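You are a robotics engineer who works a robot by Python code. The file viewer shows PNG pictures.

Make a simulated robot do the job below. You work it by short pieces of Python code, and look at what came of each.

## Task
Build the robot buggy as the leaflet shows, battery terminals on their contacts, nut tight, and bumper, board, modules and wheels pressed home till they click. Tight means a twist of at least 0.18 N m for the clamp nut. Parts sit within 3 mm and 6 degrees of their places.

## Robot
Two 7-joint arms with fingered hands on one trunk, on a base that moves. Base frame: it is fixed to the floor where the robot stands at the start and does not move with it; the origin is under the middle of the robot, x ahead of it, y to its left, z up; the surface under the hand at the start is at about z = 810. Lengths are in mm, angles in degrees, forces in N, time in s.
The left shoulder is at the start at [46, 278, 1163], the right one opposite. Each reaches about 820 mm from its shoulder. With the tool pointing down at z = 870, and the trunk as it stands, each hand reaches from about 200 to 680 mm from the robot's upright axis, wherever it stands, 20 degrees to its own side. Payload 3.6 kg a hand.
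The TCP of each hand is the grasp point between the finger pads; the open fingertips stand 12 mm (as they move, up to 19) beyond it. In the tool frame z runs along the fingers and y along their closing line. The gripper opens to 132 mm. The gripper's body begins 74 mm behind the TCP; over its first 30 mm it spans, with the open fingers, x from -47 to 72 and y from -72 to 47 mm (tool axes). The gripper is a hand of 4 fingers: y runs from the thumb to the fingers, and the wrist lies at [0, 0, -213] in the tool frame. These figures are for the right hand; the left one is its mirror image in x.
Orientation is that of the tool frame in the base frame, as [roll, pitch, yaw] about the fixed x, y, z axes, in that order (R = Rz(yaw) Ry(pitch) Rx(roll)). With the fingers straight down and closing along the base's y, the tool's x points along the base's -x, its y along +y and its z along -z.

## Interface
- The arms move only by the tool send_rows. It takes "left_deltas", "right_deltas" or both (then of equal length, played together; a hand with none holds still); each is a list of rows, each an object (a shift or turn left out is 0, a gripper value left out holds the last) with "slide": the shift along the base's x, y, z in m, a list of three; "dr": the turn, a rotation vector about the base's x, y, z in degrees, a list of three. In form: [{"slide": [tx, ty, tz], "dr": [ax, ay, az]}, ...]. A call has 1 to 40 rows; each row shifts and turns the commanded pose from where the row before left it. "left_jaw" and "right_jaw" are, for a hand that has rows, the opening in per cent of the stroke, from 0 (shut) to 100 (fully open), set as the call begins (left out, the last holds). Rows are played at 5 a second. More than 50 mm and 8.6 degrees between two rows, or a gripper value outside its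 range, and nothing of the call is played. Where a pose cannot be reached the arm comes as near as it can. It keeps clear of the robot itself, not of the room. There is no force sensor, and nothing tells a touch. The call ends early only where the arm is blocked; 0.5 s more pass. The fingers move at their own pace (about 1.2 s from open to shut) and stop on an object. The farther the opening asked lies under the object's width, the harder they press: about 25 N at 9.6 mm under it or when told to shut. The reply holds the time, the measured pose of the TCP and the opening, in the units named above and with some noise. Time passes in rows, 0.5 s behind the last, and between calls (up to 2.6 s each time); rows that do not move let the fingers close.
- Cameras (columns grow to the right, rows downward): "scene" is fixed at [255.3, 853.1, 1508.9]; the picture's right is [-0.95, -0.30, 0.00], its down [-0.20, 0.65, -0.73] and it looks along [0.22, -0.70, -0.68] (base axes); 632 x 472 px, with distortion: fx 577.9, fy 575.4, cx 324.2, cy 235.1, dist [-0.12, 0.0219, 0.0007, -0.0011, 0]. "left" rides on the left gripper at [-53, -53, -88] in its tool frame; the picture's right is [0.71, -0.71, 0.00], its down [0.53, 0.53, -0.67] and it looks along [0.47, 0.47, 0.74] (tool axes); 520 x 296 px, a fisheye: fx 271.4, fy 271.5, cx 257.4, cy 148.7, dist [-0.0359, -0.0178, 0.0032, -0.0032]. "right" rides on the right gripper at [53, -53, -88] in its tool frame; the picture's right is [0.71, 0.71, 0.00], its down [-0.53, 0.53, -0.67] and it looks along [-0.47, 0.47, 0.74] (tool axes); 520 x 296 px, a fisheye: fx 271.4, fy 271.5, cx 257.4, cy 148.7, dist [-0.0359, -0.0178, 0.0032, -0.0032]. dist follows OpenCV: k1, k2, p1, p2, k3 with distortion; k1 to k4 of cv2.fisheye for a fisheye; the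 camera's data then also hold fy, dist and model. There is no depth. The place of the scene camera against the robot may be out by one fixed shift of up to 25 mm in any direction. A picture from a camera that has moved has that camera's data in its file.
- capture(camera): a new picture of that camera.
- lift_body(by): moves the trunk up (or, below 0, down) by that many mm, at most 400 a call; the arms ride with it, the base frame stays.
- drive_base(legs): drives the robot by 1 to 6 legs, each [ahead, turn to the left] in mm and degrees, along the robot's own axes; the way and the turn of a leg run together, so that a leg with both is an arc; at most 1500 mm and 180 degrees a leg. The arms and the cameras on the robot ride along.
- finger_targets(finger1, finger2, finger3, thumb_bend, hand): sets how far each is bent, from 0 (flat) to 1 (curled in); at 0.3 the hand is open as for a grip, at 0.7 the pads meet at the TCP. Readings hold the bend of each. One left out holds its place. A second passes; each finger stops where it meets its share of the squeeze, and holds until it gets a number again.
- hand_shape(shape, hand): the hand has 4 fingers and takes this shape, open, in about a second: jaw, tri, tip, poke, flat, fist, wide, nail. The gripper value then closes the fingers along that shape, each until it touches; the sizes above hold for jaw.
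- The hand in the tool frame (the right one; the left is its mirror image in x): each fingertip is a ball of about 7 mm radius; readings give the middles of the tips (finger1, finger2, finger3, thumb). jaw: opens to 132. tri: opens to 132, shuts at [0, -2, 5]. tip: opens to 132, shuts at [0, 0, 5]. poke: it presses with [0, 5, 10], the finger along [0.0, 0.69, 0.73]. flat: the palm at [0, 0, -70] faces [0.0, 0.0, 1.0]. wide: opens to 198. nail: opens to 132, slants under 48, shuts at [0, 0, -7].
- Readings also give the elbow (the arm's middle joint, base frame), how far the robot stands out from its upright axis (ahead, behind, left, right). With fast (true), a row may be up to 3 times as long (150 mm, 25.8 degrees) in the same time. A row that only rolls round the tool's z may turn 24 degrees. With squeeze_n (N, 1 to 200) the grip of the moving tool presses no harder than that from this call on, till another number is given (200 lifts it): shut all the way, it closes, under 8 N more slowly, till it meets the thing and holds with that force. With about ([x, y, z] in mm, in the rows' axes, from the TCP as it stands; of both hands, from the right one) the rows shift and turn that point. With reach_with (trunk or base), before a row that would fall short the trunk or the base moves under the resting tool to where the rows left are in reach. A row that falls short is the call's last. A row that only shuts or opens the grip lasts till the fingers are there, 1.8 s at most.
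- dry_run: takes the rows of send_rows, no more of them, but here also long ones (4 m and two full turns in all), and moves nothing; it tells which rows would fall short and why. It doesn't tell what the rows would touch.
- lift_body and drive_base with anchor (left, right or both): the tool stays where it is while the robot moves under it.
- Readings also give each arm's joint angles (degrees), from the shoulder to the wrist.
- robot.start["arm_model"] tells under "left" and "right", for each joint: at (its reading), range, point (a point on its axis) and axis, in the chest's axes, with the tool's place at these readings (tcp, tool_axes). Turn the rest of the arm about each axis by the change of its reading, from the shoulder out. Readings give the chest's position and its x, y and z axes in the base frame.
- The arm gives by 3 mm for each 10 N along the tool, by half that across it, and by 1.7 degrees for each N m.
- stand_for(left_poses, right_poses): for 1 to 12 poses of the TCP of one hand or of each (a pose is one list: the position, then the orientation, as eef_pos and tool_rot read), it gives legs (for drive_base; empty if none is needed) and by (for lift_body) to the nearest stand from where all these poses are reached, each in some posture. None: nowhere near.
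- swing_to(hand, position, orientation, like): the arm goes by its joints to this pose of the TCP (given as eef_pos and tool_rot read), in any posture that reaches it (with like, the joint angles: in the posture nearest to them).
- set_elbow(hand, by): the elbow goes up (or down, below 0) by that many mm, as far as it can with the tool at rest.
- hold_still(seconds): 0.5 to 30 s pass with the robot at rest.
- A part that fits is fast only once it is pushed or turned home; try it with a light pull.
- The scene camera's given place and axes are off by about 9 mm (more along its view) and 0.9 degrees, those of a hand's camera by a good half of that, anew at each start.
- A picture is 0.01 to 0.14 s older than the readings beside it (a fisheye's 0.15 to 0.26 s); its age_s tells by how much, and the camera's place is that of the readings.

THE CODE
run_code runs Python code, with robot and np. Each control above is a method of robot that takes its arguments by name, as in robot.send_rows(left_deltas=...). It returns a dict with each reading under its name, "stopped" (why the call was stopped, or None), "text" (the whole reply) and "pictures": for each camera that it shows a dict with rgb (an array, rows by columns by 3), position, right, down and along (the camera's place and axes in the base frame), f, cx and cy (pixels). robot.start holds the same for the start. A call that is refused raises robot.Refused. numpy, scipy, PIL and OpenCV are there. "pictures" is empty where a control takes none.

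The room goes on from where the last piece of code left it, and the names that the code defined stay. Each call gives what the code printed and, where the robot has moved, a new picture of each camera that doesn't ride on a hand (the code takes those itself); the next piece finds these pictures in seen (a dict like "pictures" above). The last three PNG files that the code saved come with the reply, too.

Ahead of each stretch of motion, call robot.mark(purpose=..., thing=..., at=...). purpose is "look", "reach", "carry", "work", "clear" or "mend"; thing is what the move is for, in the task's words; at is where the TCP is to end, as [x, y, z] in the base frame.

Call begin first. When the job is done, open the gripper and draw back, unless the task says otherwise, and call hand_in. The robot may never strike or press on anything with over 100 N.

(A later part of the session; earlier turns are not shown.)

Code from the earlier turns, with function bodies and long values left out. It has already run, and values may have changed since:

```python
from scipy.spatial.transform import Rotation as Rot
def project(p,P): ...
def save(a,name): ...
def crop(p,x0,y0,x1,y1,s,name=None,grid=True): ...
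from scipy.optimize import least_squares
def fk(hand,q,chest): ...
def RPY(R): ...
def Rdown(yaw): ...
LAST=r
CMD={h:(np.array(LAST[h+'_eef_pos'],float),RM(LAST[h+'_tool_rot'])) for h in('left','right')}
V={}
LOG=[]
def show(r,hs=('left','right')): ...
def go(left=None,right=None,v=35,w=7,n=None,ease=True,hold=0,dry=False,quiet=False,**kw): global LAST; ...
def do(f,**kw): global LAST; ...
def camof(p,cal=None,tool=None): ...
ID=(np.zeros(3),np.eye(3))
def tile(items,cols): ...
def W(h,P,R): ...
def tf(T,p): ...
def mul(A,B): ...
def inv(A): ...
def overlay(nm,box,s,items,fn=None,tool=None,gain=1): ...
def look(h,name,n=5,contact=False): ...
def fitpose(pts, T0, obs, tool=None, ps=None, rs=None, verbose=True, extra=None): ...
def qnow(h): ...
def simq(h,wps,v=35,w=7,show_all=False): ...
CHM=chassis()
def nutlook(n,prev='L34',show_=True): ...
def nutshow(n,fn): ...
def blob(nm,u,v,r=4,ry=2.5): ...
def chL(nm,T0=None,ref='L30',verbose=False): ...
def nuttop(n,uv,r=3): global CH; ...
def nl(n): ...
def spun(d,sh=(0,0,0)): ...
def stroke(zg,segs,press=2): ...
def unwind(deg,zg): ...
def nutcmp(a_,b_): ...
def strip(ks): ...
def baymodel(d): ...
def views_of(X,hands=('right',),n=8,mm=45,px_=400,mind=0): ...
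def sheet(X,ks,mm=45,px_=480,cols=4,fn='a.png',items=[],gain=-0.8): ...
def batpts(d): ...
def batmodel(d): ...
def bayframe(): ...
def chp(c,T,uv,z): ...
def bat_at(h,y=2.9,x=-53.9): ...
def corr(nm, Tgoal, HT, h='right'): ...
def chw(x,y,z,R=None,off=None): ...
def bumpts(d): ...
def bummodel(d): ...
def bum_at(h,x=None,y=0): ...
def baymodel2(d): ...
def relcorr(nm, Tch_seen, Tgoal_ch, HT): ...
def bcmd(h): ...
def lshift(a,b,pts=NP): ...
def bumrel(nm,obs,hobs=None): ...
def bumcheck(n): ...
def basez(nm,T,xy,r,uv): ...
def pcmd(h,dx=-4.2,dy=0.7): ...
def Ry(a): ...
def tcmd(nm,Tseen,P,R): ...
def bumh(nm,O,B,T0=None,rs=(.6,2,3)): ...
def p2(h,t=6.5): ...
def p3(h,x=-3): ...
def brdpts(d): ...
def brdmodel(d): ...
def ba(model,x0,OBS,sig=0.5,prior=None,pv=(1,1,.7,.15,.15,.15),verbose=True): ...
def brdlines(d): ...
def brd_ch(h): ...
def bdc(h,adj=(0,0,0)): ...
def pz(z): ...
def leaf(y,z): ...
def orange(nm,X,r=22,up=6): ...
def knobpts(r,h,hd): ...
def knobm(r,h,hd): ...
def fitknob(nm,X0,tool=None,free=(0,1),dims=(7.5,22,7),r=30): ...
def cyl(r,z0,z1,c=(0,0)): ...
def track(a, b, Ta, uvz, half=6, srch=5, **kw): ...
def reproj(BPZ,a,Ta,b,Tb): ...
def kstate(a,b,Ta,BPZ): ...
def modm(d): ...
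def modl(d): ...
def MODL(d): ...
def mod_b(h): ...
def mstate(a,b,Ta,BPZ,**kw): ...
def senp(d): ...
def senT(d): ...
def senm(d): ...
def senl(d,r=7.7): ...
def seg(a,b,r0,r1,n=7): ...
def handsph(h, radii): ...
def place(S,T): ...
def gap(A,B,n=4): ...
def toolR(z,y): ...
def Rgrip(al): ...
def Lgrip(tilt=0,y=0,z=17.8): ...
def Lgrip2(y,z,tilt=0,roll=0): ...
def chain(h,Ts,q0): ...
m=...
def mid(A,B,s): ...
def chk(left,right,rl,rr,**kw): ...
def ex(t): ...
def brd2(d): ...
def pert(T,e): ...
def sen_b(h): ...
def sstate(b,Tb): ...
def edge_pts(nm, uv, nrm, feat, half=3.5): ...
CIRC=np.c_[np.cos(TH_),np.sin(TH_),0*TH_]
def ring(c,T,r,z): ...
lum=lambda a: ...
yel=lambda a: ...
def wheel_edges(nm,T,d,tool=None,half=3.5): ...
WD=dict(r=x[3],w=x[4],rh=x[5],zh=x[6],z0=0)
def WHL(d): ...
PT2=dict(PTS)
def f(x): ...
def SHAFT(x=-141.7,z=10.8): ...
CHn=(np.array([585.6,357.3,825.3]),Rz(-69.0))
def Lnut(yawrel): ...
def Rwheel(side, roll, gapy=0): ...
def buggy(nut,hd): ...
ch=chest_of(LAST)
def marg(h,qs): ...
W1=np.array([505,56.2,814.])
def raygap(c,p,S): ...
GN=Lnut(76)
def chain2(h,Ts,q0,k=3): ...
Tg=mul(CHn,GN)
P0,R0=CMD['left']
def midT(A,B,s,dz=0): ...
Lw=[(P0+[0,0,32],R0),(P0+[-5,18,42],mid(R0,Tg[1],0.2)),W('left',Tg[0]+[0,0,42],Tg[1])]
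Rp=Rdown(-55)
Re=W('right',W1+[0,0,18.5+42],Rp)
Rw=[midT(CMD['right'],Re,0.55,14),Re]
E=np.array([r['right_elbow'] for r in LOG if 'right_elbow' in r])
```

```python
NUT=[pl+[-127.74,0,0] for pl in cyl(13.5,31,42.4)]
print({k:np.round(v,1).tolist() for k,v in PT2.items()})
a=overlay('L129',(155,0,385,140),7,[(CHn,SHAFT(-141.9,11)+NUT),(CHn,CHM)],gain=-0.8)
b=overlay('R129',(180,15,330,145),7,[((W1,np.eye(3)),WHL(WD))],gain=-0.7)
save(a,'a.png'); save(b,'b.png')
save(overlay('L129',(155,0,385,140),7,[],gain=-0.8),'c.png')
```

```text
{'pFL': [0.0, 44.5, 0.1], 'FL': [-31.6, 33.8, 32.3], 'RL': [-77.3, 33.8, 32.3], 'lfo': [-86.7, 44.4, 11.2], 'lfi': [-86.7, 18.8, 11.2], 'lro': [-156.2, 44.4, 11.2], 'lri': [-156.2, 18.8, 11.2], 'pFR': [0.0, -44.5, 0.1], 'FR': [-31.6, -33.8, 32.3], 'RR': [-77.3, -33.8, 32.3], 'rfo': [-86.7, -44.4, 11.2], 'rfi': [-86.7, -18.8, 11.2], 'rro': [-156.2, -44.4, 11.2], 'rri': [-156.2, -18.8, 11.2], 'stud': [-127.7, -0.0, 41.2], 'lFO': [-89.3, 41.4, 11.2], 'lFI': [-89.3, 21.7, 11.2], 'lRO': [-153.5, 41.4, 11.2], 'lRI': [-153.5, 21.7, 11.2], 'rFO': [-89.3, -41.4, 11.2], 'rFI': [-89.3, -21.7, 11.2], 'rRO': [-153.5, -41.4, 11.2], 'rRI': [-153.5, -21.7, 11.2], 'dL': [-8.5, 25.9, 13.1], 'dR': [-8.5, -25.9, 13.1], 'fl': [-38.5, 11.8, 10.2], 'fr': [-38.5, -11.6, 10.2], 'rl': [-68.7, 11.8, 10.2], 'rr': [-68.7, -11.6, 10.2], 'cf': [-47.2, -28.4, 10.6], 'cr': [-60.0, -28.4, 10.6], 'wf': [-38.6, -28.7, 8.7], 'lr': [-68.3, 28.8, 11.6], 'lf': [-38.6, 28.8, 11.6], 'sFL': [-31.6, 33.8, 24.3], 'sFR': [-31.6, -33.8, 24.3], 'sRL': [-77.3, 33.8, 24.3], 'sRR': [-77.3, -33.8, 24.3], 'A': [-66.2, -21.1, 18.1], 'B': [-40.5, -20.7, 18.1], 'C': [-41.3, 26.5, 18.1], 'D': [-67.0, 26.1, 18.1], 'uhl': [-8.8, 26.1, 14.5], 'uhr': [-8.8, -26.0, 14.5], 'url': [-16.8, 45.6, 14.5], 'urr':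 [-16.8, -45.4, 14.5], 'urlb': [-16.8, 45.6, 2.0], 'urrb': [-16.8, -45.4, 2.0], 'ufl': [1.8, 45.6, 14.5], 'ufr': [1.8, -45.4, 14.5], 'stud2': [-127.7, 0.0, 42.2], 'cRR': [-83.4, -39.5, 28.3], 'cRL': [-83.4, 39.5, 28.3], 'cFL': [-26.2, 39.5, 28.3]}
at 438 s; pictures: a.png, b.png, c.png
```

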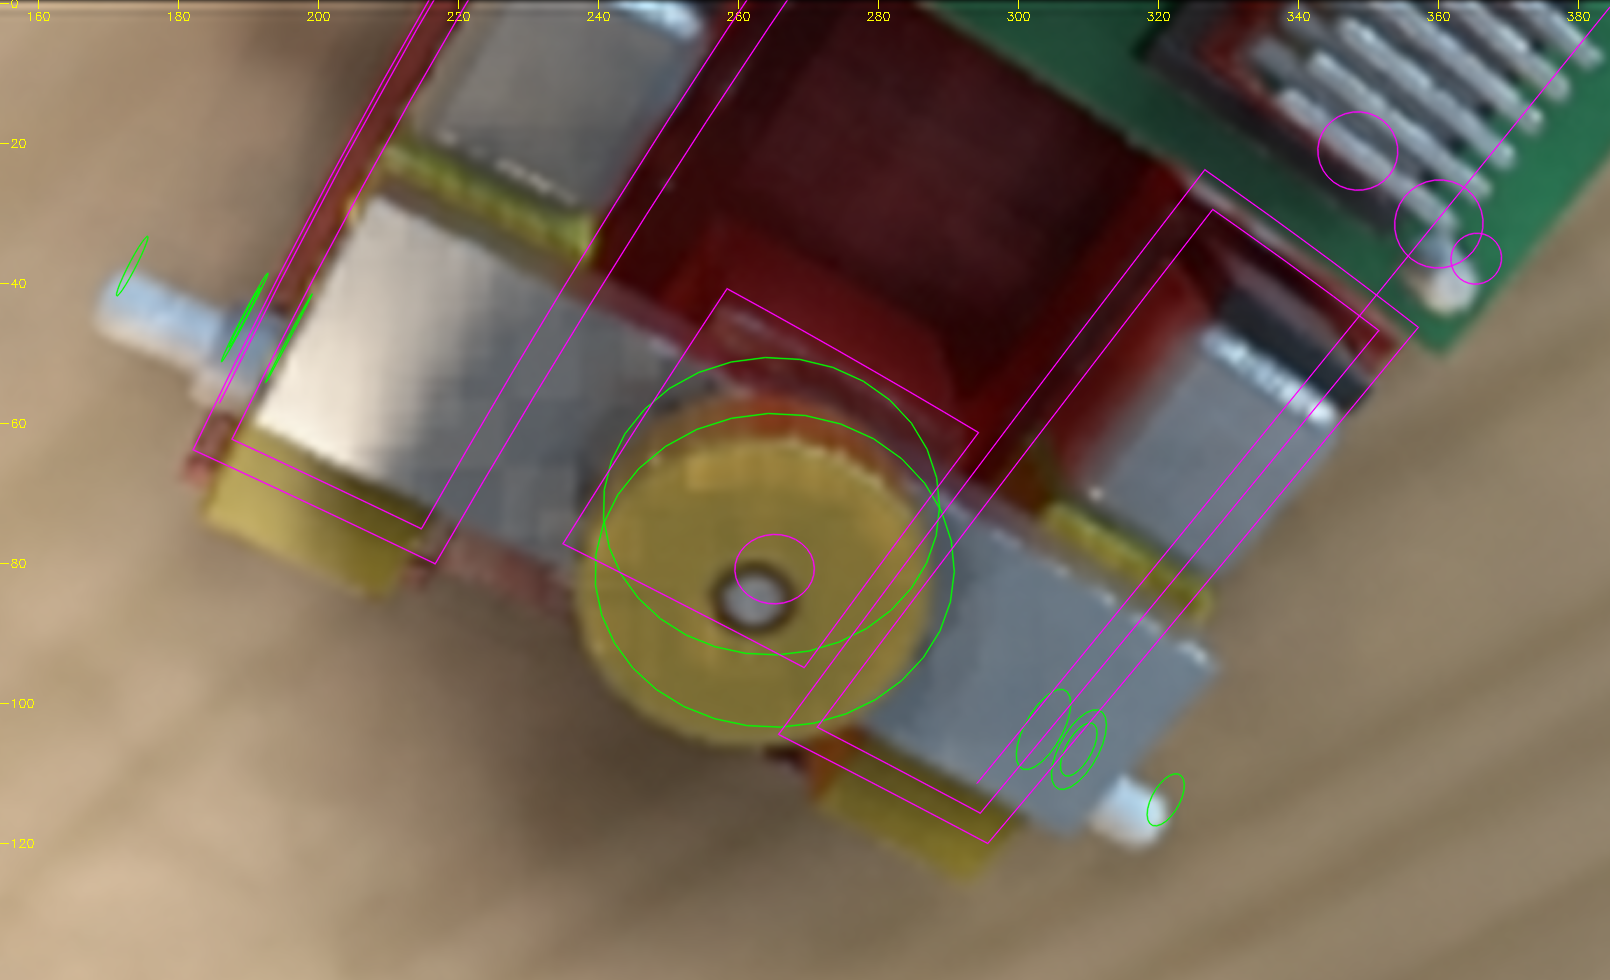

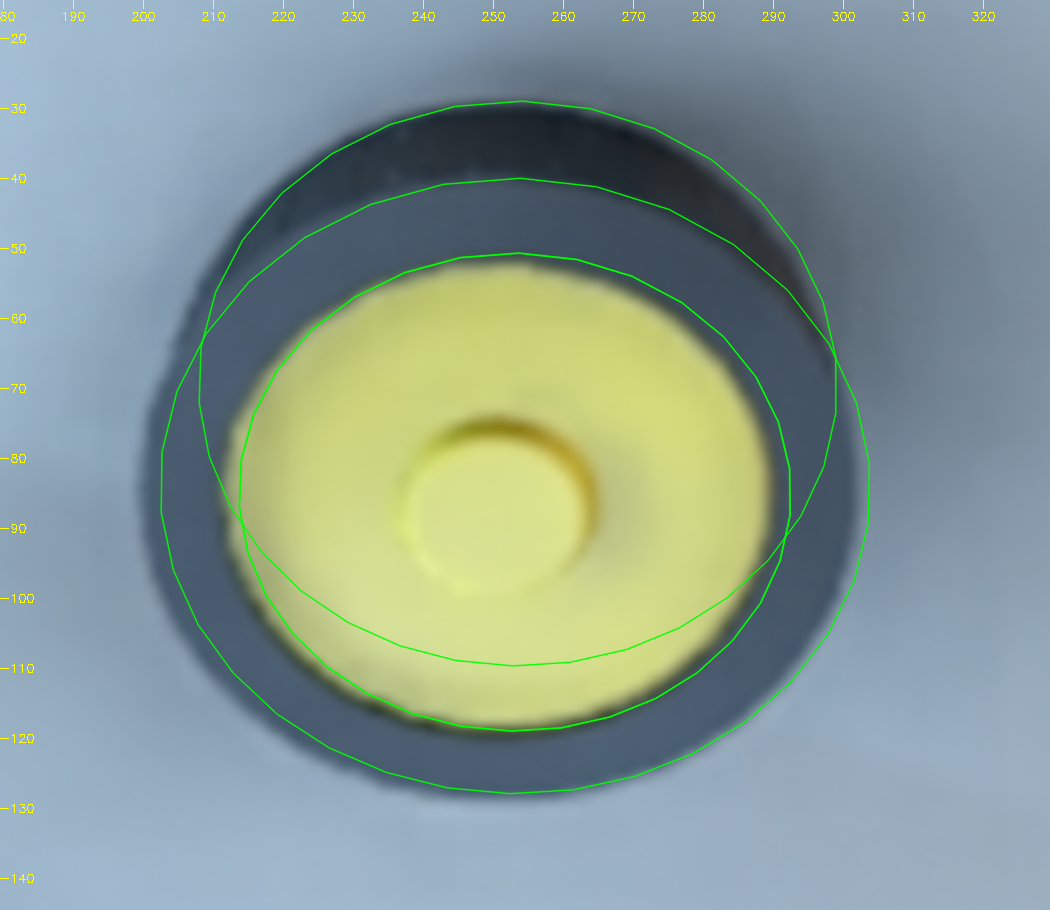

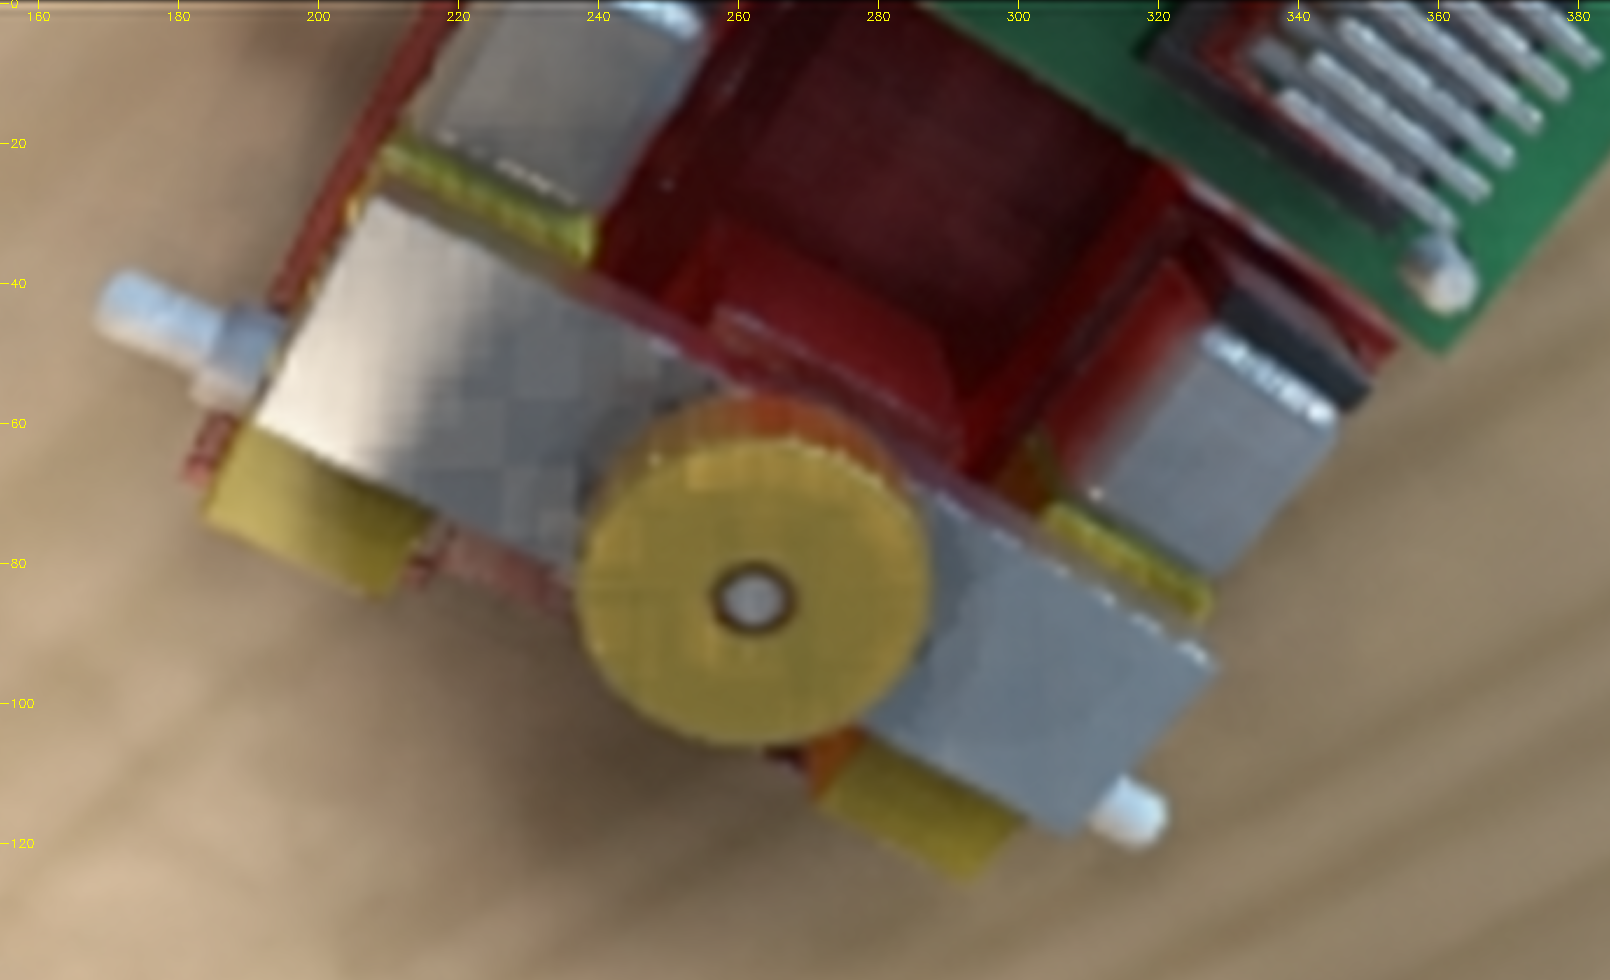

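```python
obs=[('L129','stud2',(262.3,85.1)),('L129','cRR',(360.2,50.4)),('L129','lro',(180.5,68.2),1.2),('L129','RR',(361.5,41),1.2),('L129','rfo',(354.3,48.6),1.0),('L129','lri',(214.5,84),1.5)]
T129=fitpose(PT2,CHn,obs,ps=(5,5,1.5),rs=(0.4,0.4,3)); print(T129[0],RPY(T129[1]))
c=camof(V['L129'])
for nm,uv,z in [('barLF',(207.6,27.5),30.5),('barLR',(190.6,60.2),30.5),('barRF',(328.7,94.3),30.5),('barRR',(306.5,119.3),30.5),('Ltip',(169.8,42),11),('Lcollar',(184.5,48.7),11),('Rtip',(319,116.5),11),('motLR',(183.4,73.3),22),('motLRi',(208.8,85.5),22),('motRR',(293.2,126),22),('motRRi',(270.6,114.3),22)]:
    print(nm,chp(c,T129,uv,z).round(1))
def fitwheel(nm,T0,d=WD,tool=None,ps=(5,5,1),rs=(0.3,0.3),it=3,half=3.5,mask=None,verbose=True):
    c=camof(V[nm],tool=tool); T=T0
    def TT(x): return (T0[0]+T0[1]@x[:3],T0[1]@Rot.from_rotvec(np.radians([x[3],x[4],0])).as_matrix())
    x=np.zeros(5)
    for i in range(it):
        E=wheel_edges(nm,T,d,tool,half if i==0 else 2.0)
        if mask is not None: E=[(r,z,ok&mask(e),e,n) for r,z,ok,e,n in E]
        def f(x):
            t=TT(x); return np.concatenate([((project(c,tf(t,CIRC*d[r]+[0,0,d[z]]))-e)*n).sum(1)[ok]/0.6 for r,z,ok,e,n in E]+[x[:3]/np.array(ps),x[3:]/np.array(rs)])
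        s=least_squares(f,x,loss='soft_l1',f_scale=0.7); x=s.x; T=TT(x)
    if verbose: print('d',x.round(2),'+-',np.sqrt(np.diag(np.linalg.pinv(s.jac.T@s.jac))).round(2),'n',[int(o[2].sum()) for o in E],'rms px',(0.6*np.sqrt(np.mean(s.fun[:-5]**2))).round(2))
    return T
TW=fitwheel('R129',(W1,np.eye(3))); print(TW[0]); print(V['R129']['tool'][0],V['R129']['camtool'][0],V['R129']['cmd'])
print(V['L129']['tool'][0],V['L129']['camtool'][0],V['L129']['cmd'])
save(overlay('L129',(155,0,385,140),7,[(T129,SHAFT(-141.9,11)+NUT),(T129,CHM)],gain=-0.8),'a.png')
save(overlay('R129',(180,15,330,145),7,[(TW,WHL(WD))],gain=-0.7),'b.png')
```

```text
d [-0.06  3.16 -0.43  0.03 -0.02  0.44] +- [0.79 0.46 0.91 0.34 0.37 0.4 ]
res [('stud2', [-0.2, 0.4]), ('cRR', [0.1, 0.2]), ('lro', [0.1, -0.5]), ('RR', [0.4, -1.3]), ('rfo', [-0.3, 0.0]), ('lri', [0.5, -0.5])]
[585.54 360.46 824.87] [  0.02   0.02 -68.56]
barLF [-116.5   39.9   30.5]
barLR [-138.5   40.    30.5]
barRF [-116.9  -40.7   30.5]
barRR [-139.3  -40.2   30.5]
Ltip [-142.5   58.    11. ]
Lcollar [-142.6   47.3   11. ]
Rtip [-142.3  -57.5   11. ]
motLR [-153.    40.7   22. ]
motLRi [-153.4   22.9   22. ]
motRR [-153.   -40.4   22. ]
motRRi [-152.8  -21.9   22. ]
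d [-0.19 -1.32  0.68 -0.13  0.14] +- [0.13 0.08 0.18 0.27 0.24] n [72, 44, 28] rms px 0.2
[504.81  54.88 814.68]
[505.01  56.37 874.9 ] [505.02  56.87 876.12] [504.4  55.  874.5]
[540.1  476.19 910.93] [540.95 475.1  912.8 ] [540.42 476.56 909.5 ]
at 438 s; pictures: a.png, b.png
```

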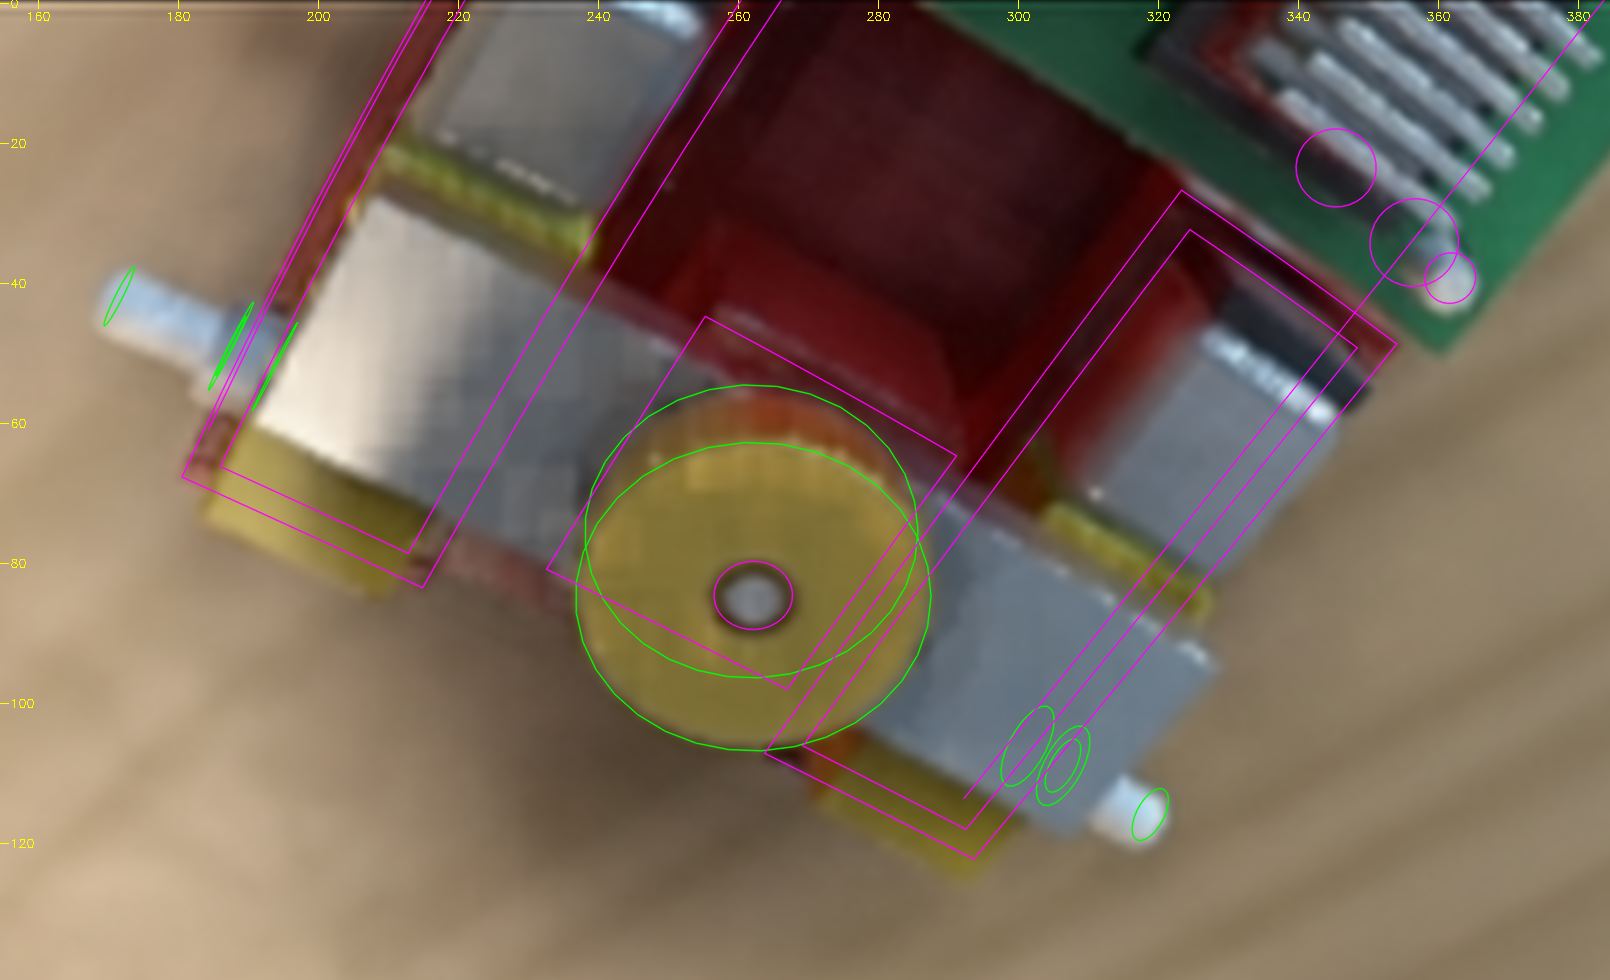

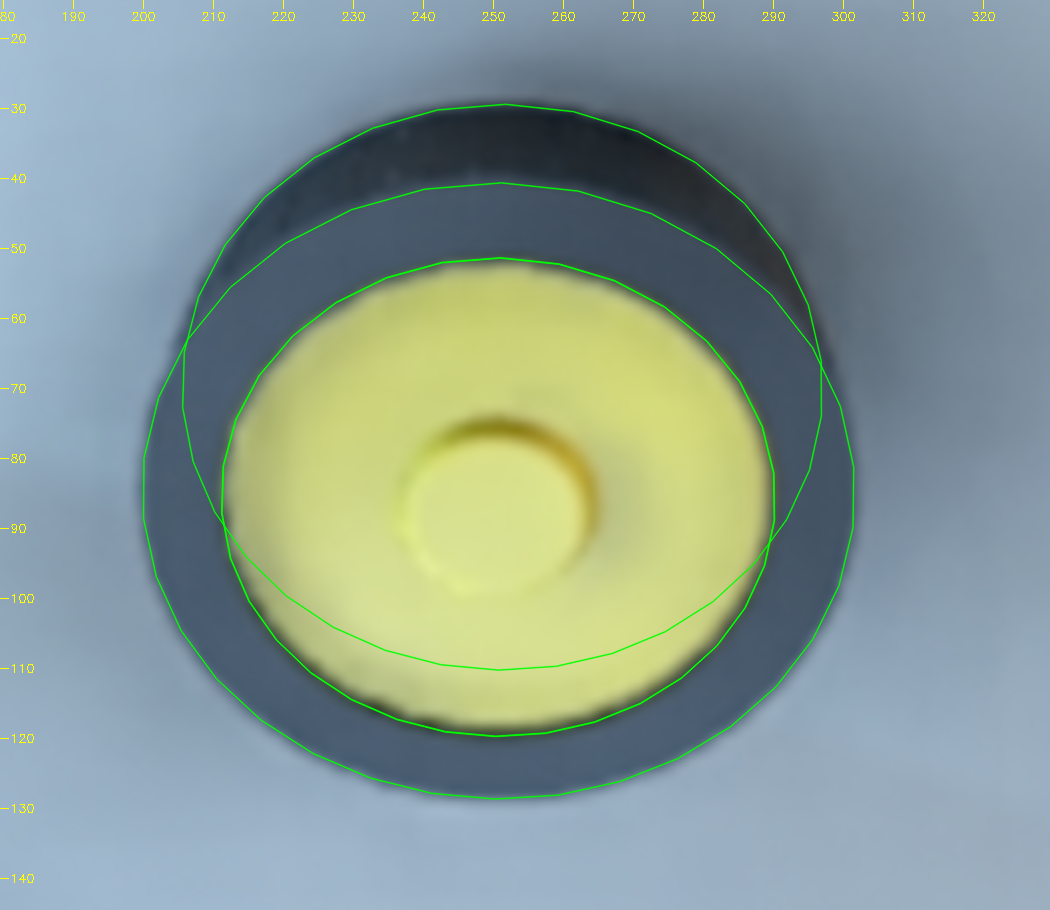

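```python
GN=(np.array([-127.74,0,44.0]),Rdown(76))
Tg=mul(T129,GN); Lg=(tcmd('L129',ID,Tg[0],Tg[1])[0],Rdown(76-68.6))
Rg=(tcmd('R129',ID,TW[0]+[0,0,18.3],Rp)[0],Rp)
print(Lg[0],Rg[0])
robot.mark(purpose='reach',thing='first wheel (right hand) and buggy by its nut (left hand)',at=Rg[0].tolist())
go(left=[(Lg[0]+[0,0,27],Lg[1])],right=[(Rg[0]+[0,0,22],Rg[1])],n=5,left_jaw=30,right_jaw=55,squeeze_n=25)
if LAST['left_opening']<48:
    go(left=[Lg],right=[Rg],n=5,hold=2)
look('left','L130'); look('right','R130')
save(tile([crop(V['L130'],0,0,520,296,3,grid=False),crop(V['R130'],0,0,520,296,3,grid=False)],1),'b.png')
```

```text
[539.14 479.71 867.49] [504.21  53.51 832.58]
left: pos [537.9 479.2 897.2] err [-1.24 -0.51  2.71] rot err [0.19 0.13 0.3 ] open 53.8 bend [0.56, 0.56, 0.56, 0.51] q [80.5, 37.1, -75.1, 93.2, -94.5, 85.4, -19.6]
right: pos [505.6  56.4 855.8] err [1.39 2.89 1.22] rot err [ 0.2  -0.11  0.1 ] open 73.6 bend [0.5, 0.5, 0.5, 0.46] q [48.5, 71.8, -56.9, 124.0, 76.4, -84.2, 35.1]
at 439 s; pictures: scene, b.png
```

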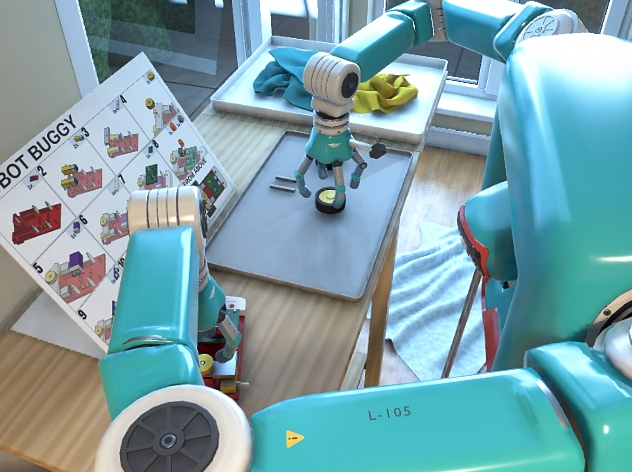

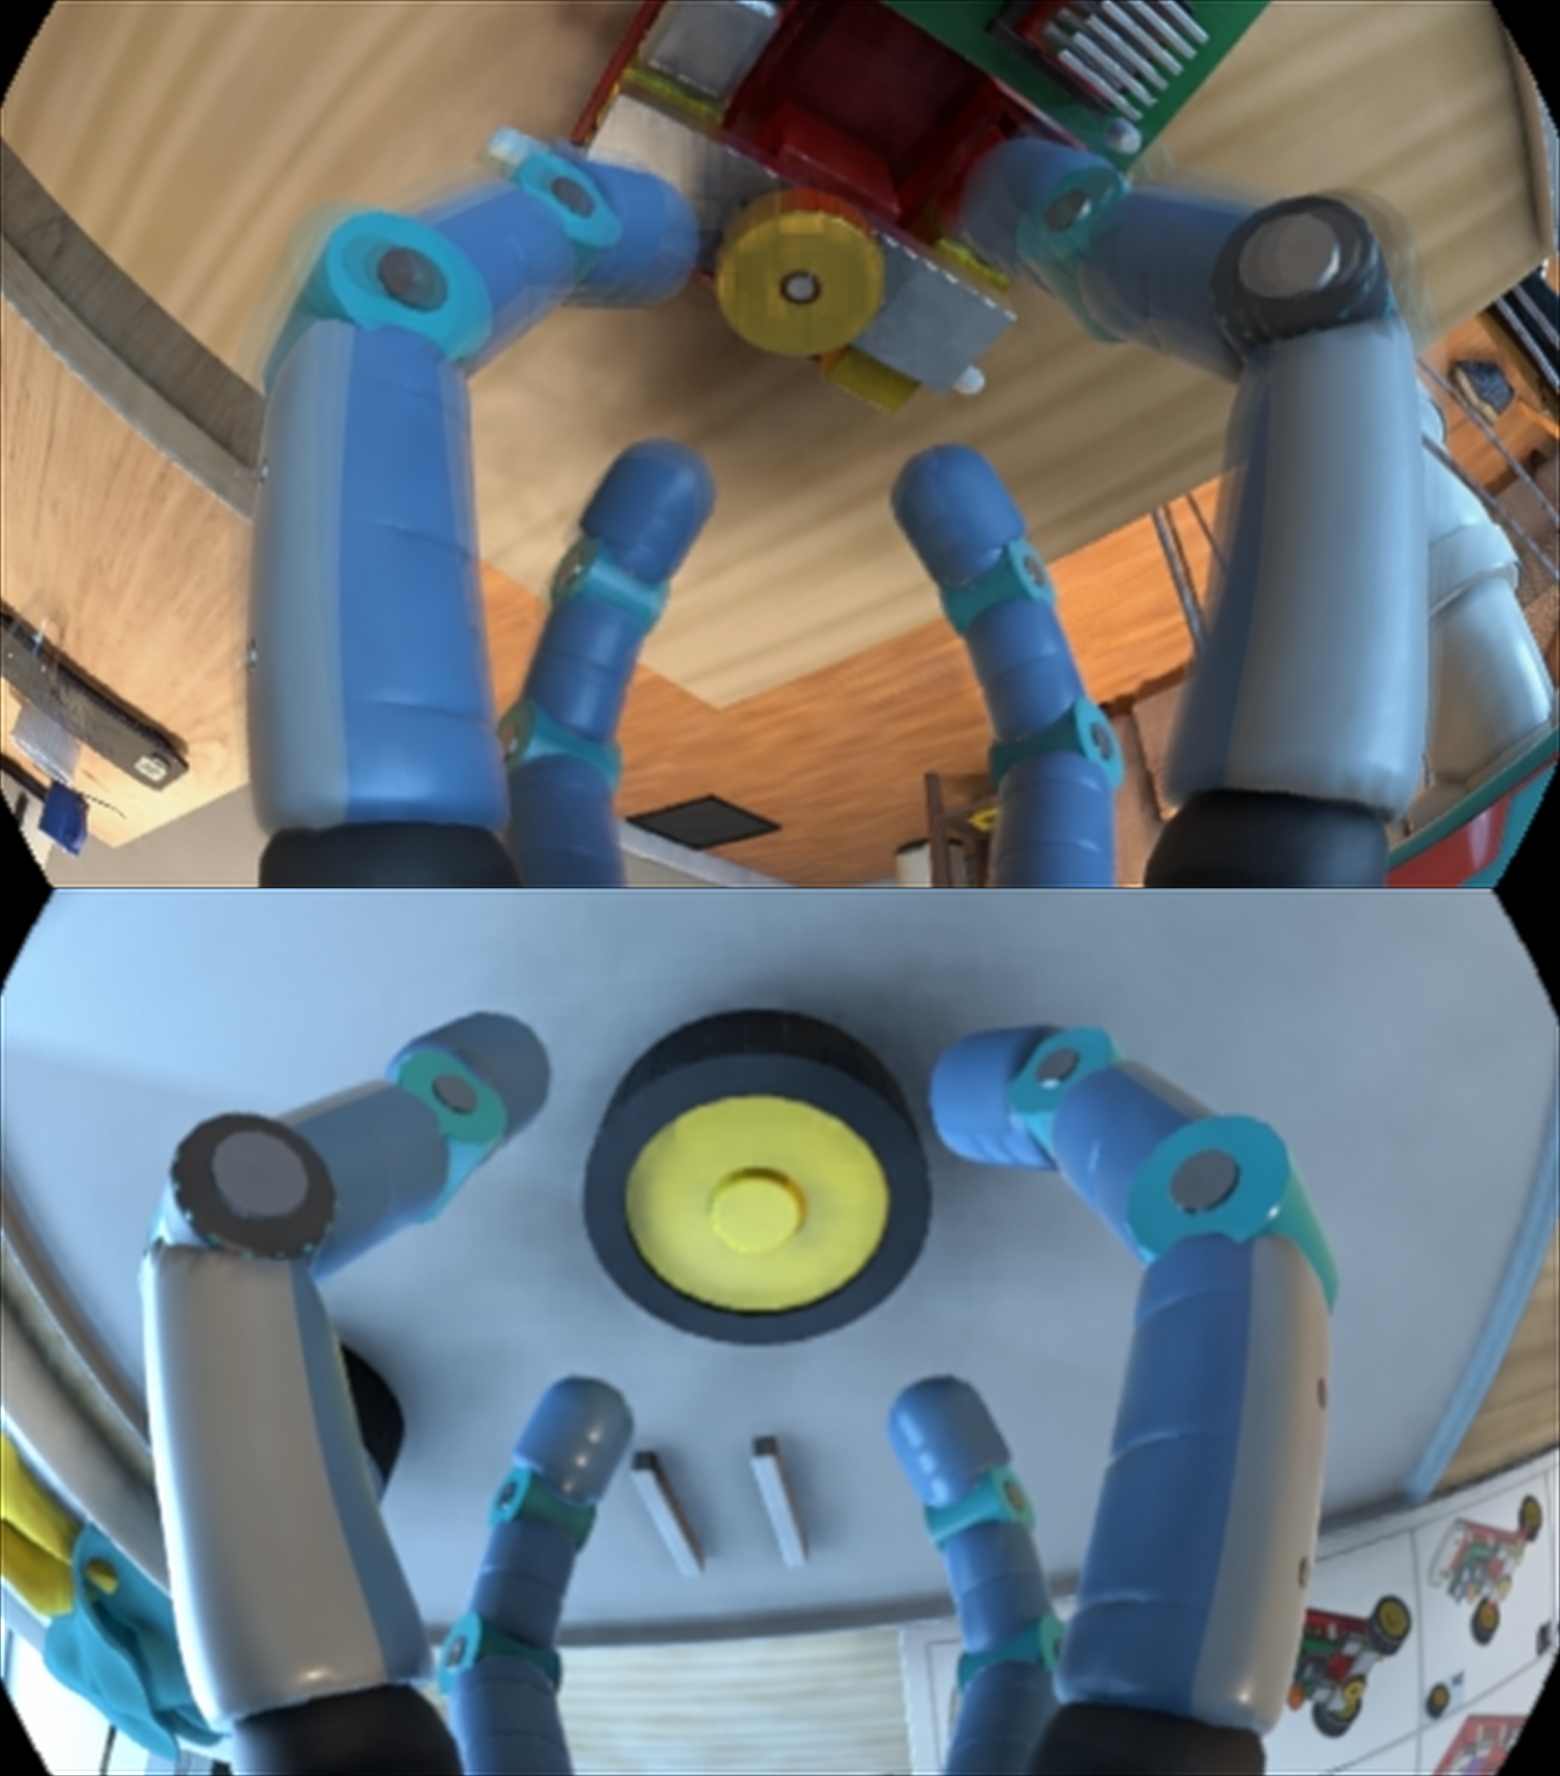

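```python
go(left=[Lg],right=[Rg],n=5,hold=2)
print(np.array(LAST['left_fingertips']),np.array(LAST['right_fingertips']))
look('left','L131'); look('right','R131')
TWb=fitwheel('R131',TW,tool=None); print(mul(inv(V['R131']['tool']),TWb)[0])
save(overlay('L131',(120,0,420,200),5,[(T129,SHAFT(-141.9,11)+NUT)],gain=-0.8),'a.png')
save(overlay('R131',(120,0,420,200),5,[(TWb,WHL(WD))],gain=-0.7),'b.png')
```

```text
left: pos [537.8 480.4 868.7] err [-1.34  0.69  1.21] rot err [0.19 0.13 0.3 ] open 38.7 bend [0.58, 0.58, 0.58, 0.58] q [78.2, 36.3, -76.6, 92.4, -96.9, 83.1, -19.9]
right: pos [505.4  55.2 833.2] err [1.19 1.69 0.62] rot err [ 0.2  -0.11  0.1 ] open 72.6 bend [0.48, 0.48, 0.48, 0.48] q [46.5, 70.3, -58.4, 122.5, 73.3, -82.4, 34.8]
[[-25.5   0.2   4.6]
 [  0.1  25.7   4.6]
 [ 26.4   0.1   5.2]
 [  0.3 -27.3   5.9]] [[ 43.    0.6   5.7]
 [ -0.3  42.5   5.4]
 [-42.9  -0.2   4.8]
 [ -0.2 -43.2   5. ]]
d [-0.59  0.17  0.8   0.11  1.02] +- [0.14 0.08 0.15 0.22 0.22] n [72, 45, 24] rms px 0.51
[ 0.06 -0.81 17.05]
at 441 s; pictures: scene, a.png, b.png
```

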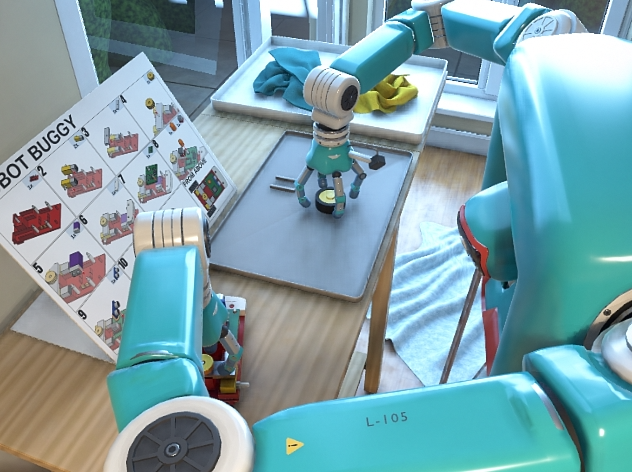

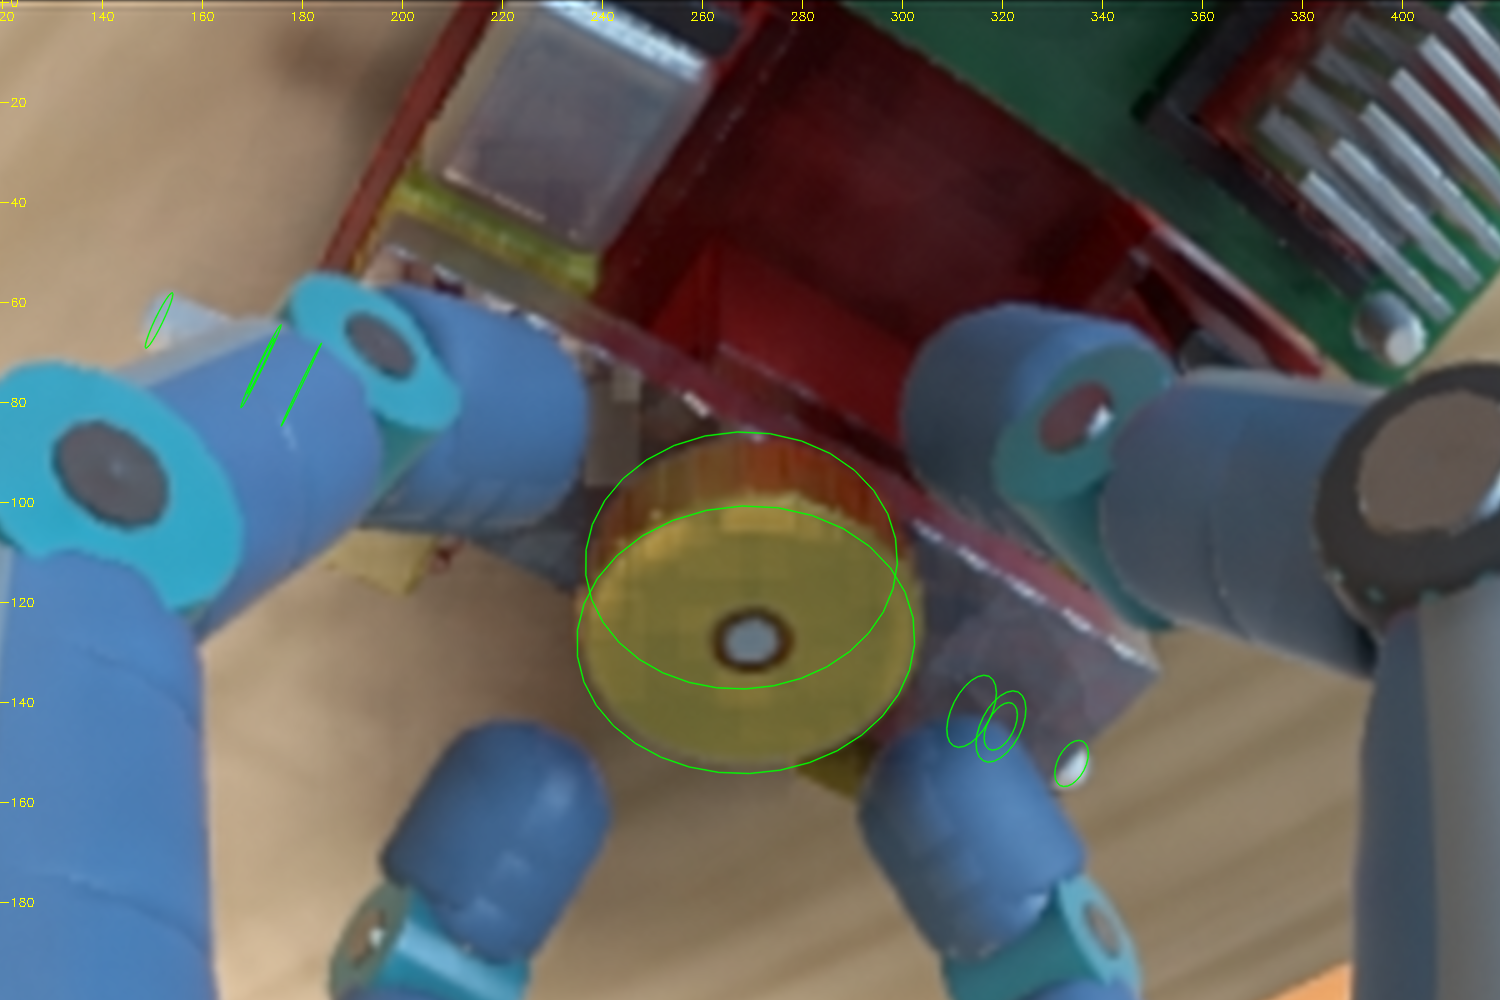

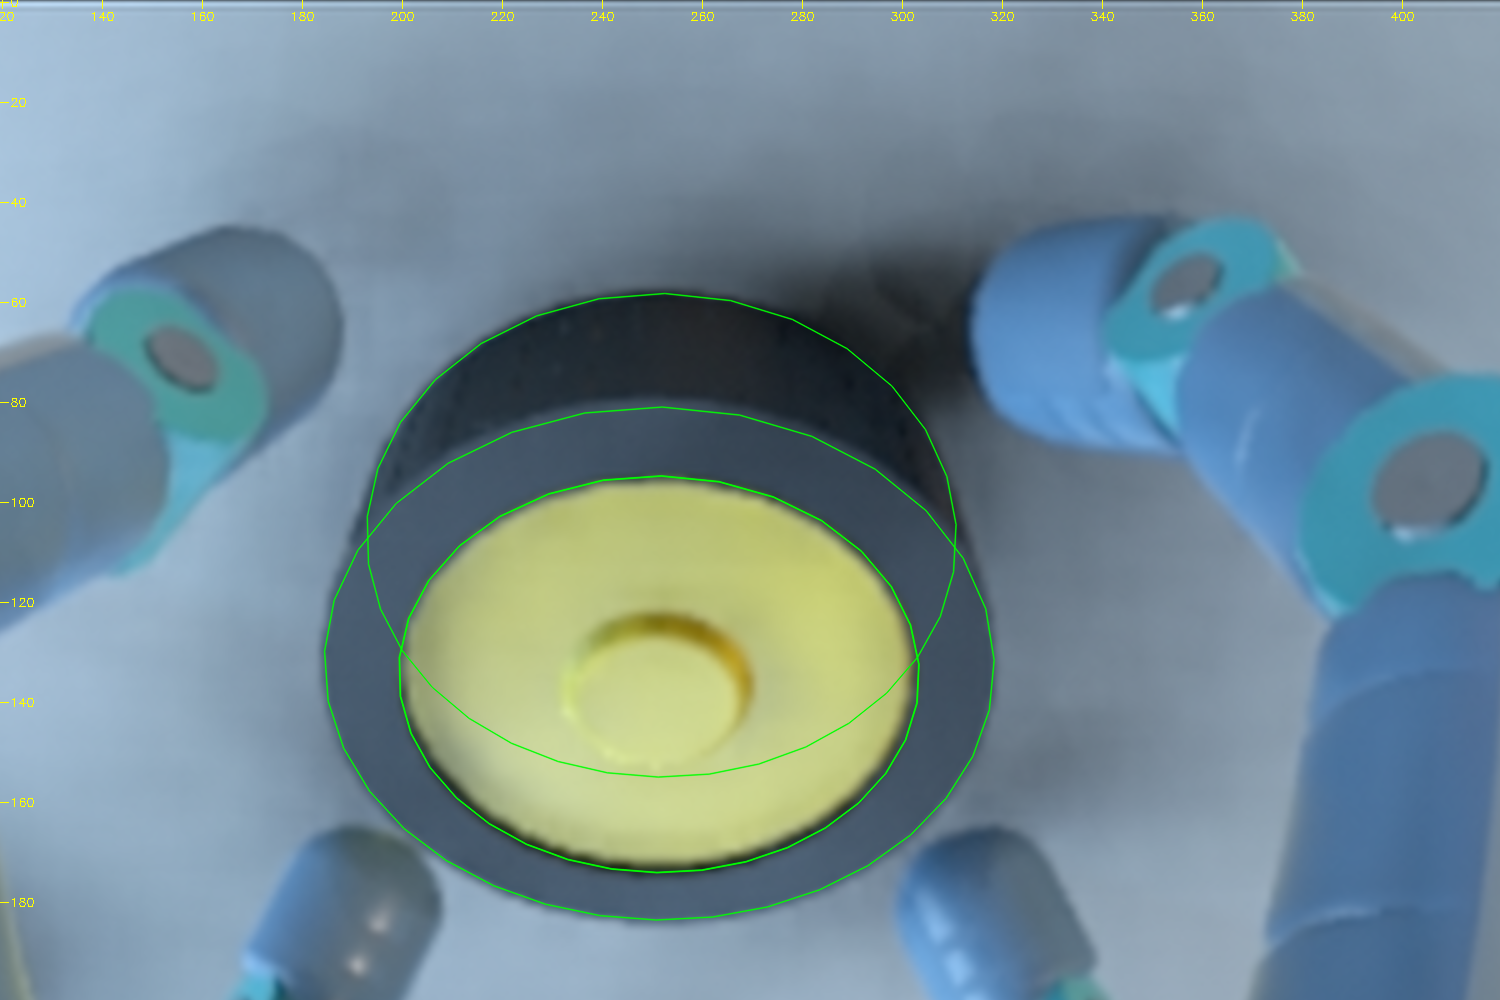

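```python
Z=[{'slide':[0,0,0]}]
do(robot.send_rows,left_deltas=Z*3,right_deltas=Z*3,left_jaw=0,right_jaw=0,squeeze_n=12); show(LAST)
do(robot.send_rows,left_deltas=Z*3,right_deltas=Z*3,left_jaw=0,right_jaw=0,squeeze_n=25); show(LAST)
print(np.array(LAST['left_fingertips']),np.array(LAST['right_fingertips']))
look('left','L132',contact=True); look('right','R132',contact=True)
save(overlay('L132',(120,0,420,200),5,[(T129,SHAFT(-141.9,11)+NUT)],gain=-0.8),'a.png')
save(overlay('R132',(120,0,420,200),5,[(TWb,WHL(WD))],gain=-0.7),'b.png')
```

```text
left: pos [537.9 480.3 868.6] err [-1.24  0.59  1.11] rot err [0.09 0.11 0.4 ] open 21.0 bend [0.64, 0.64, 0.65, 0.64] q [78.2, 36.3, -76.6, 92.4, -96.9, 83.1, -19.8]
right: pos [505.6  55.2 833.3] err [1.39 1.69 0.72] rot err [ 0.2  -0.11  0.1 ] open 51.8 bend [0.55, 0.55, 0.55, 0.54] q [46.5, 70.3, -58.4, 122.5, 73.3, -82.5, 34.8]
left: pos [537.9 480.3 869. ] err [-1.24  0.59  1.51] rot err [0.19 0.13 0.4 ] open 21.0 bend [0.64, 0.64, 0.65, 0.64] q [78.3, 36.3, -76.6, 92.4, -96.8, 83.2, -19.8]
right: pos [505.6  55.3 833.3] err [1.39 1.79 0.72] rot err [ 0.2  -0.11  0.1 ] open 51.3 bend [0.55, 0.55, 0.56, 0.54] q [46.5, 70.3, -58.4, 122.5, 73.3, -82.5, 34.8]
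[[-16.9  -0.3   5. ]
 [  0.   17.5   5.1]
 [ 16.    0.8   4.7]
 [  0.2 -16.6   4.4]] [[ 31.6  -0.4   3.3]
 [ -0.9  31.6   4.7]
 [-31.1  -0.1   3.9]
 [  0.5 -31.1   5.2]]
at 444 s; pictures: scene, a.png, b.png
```

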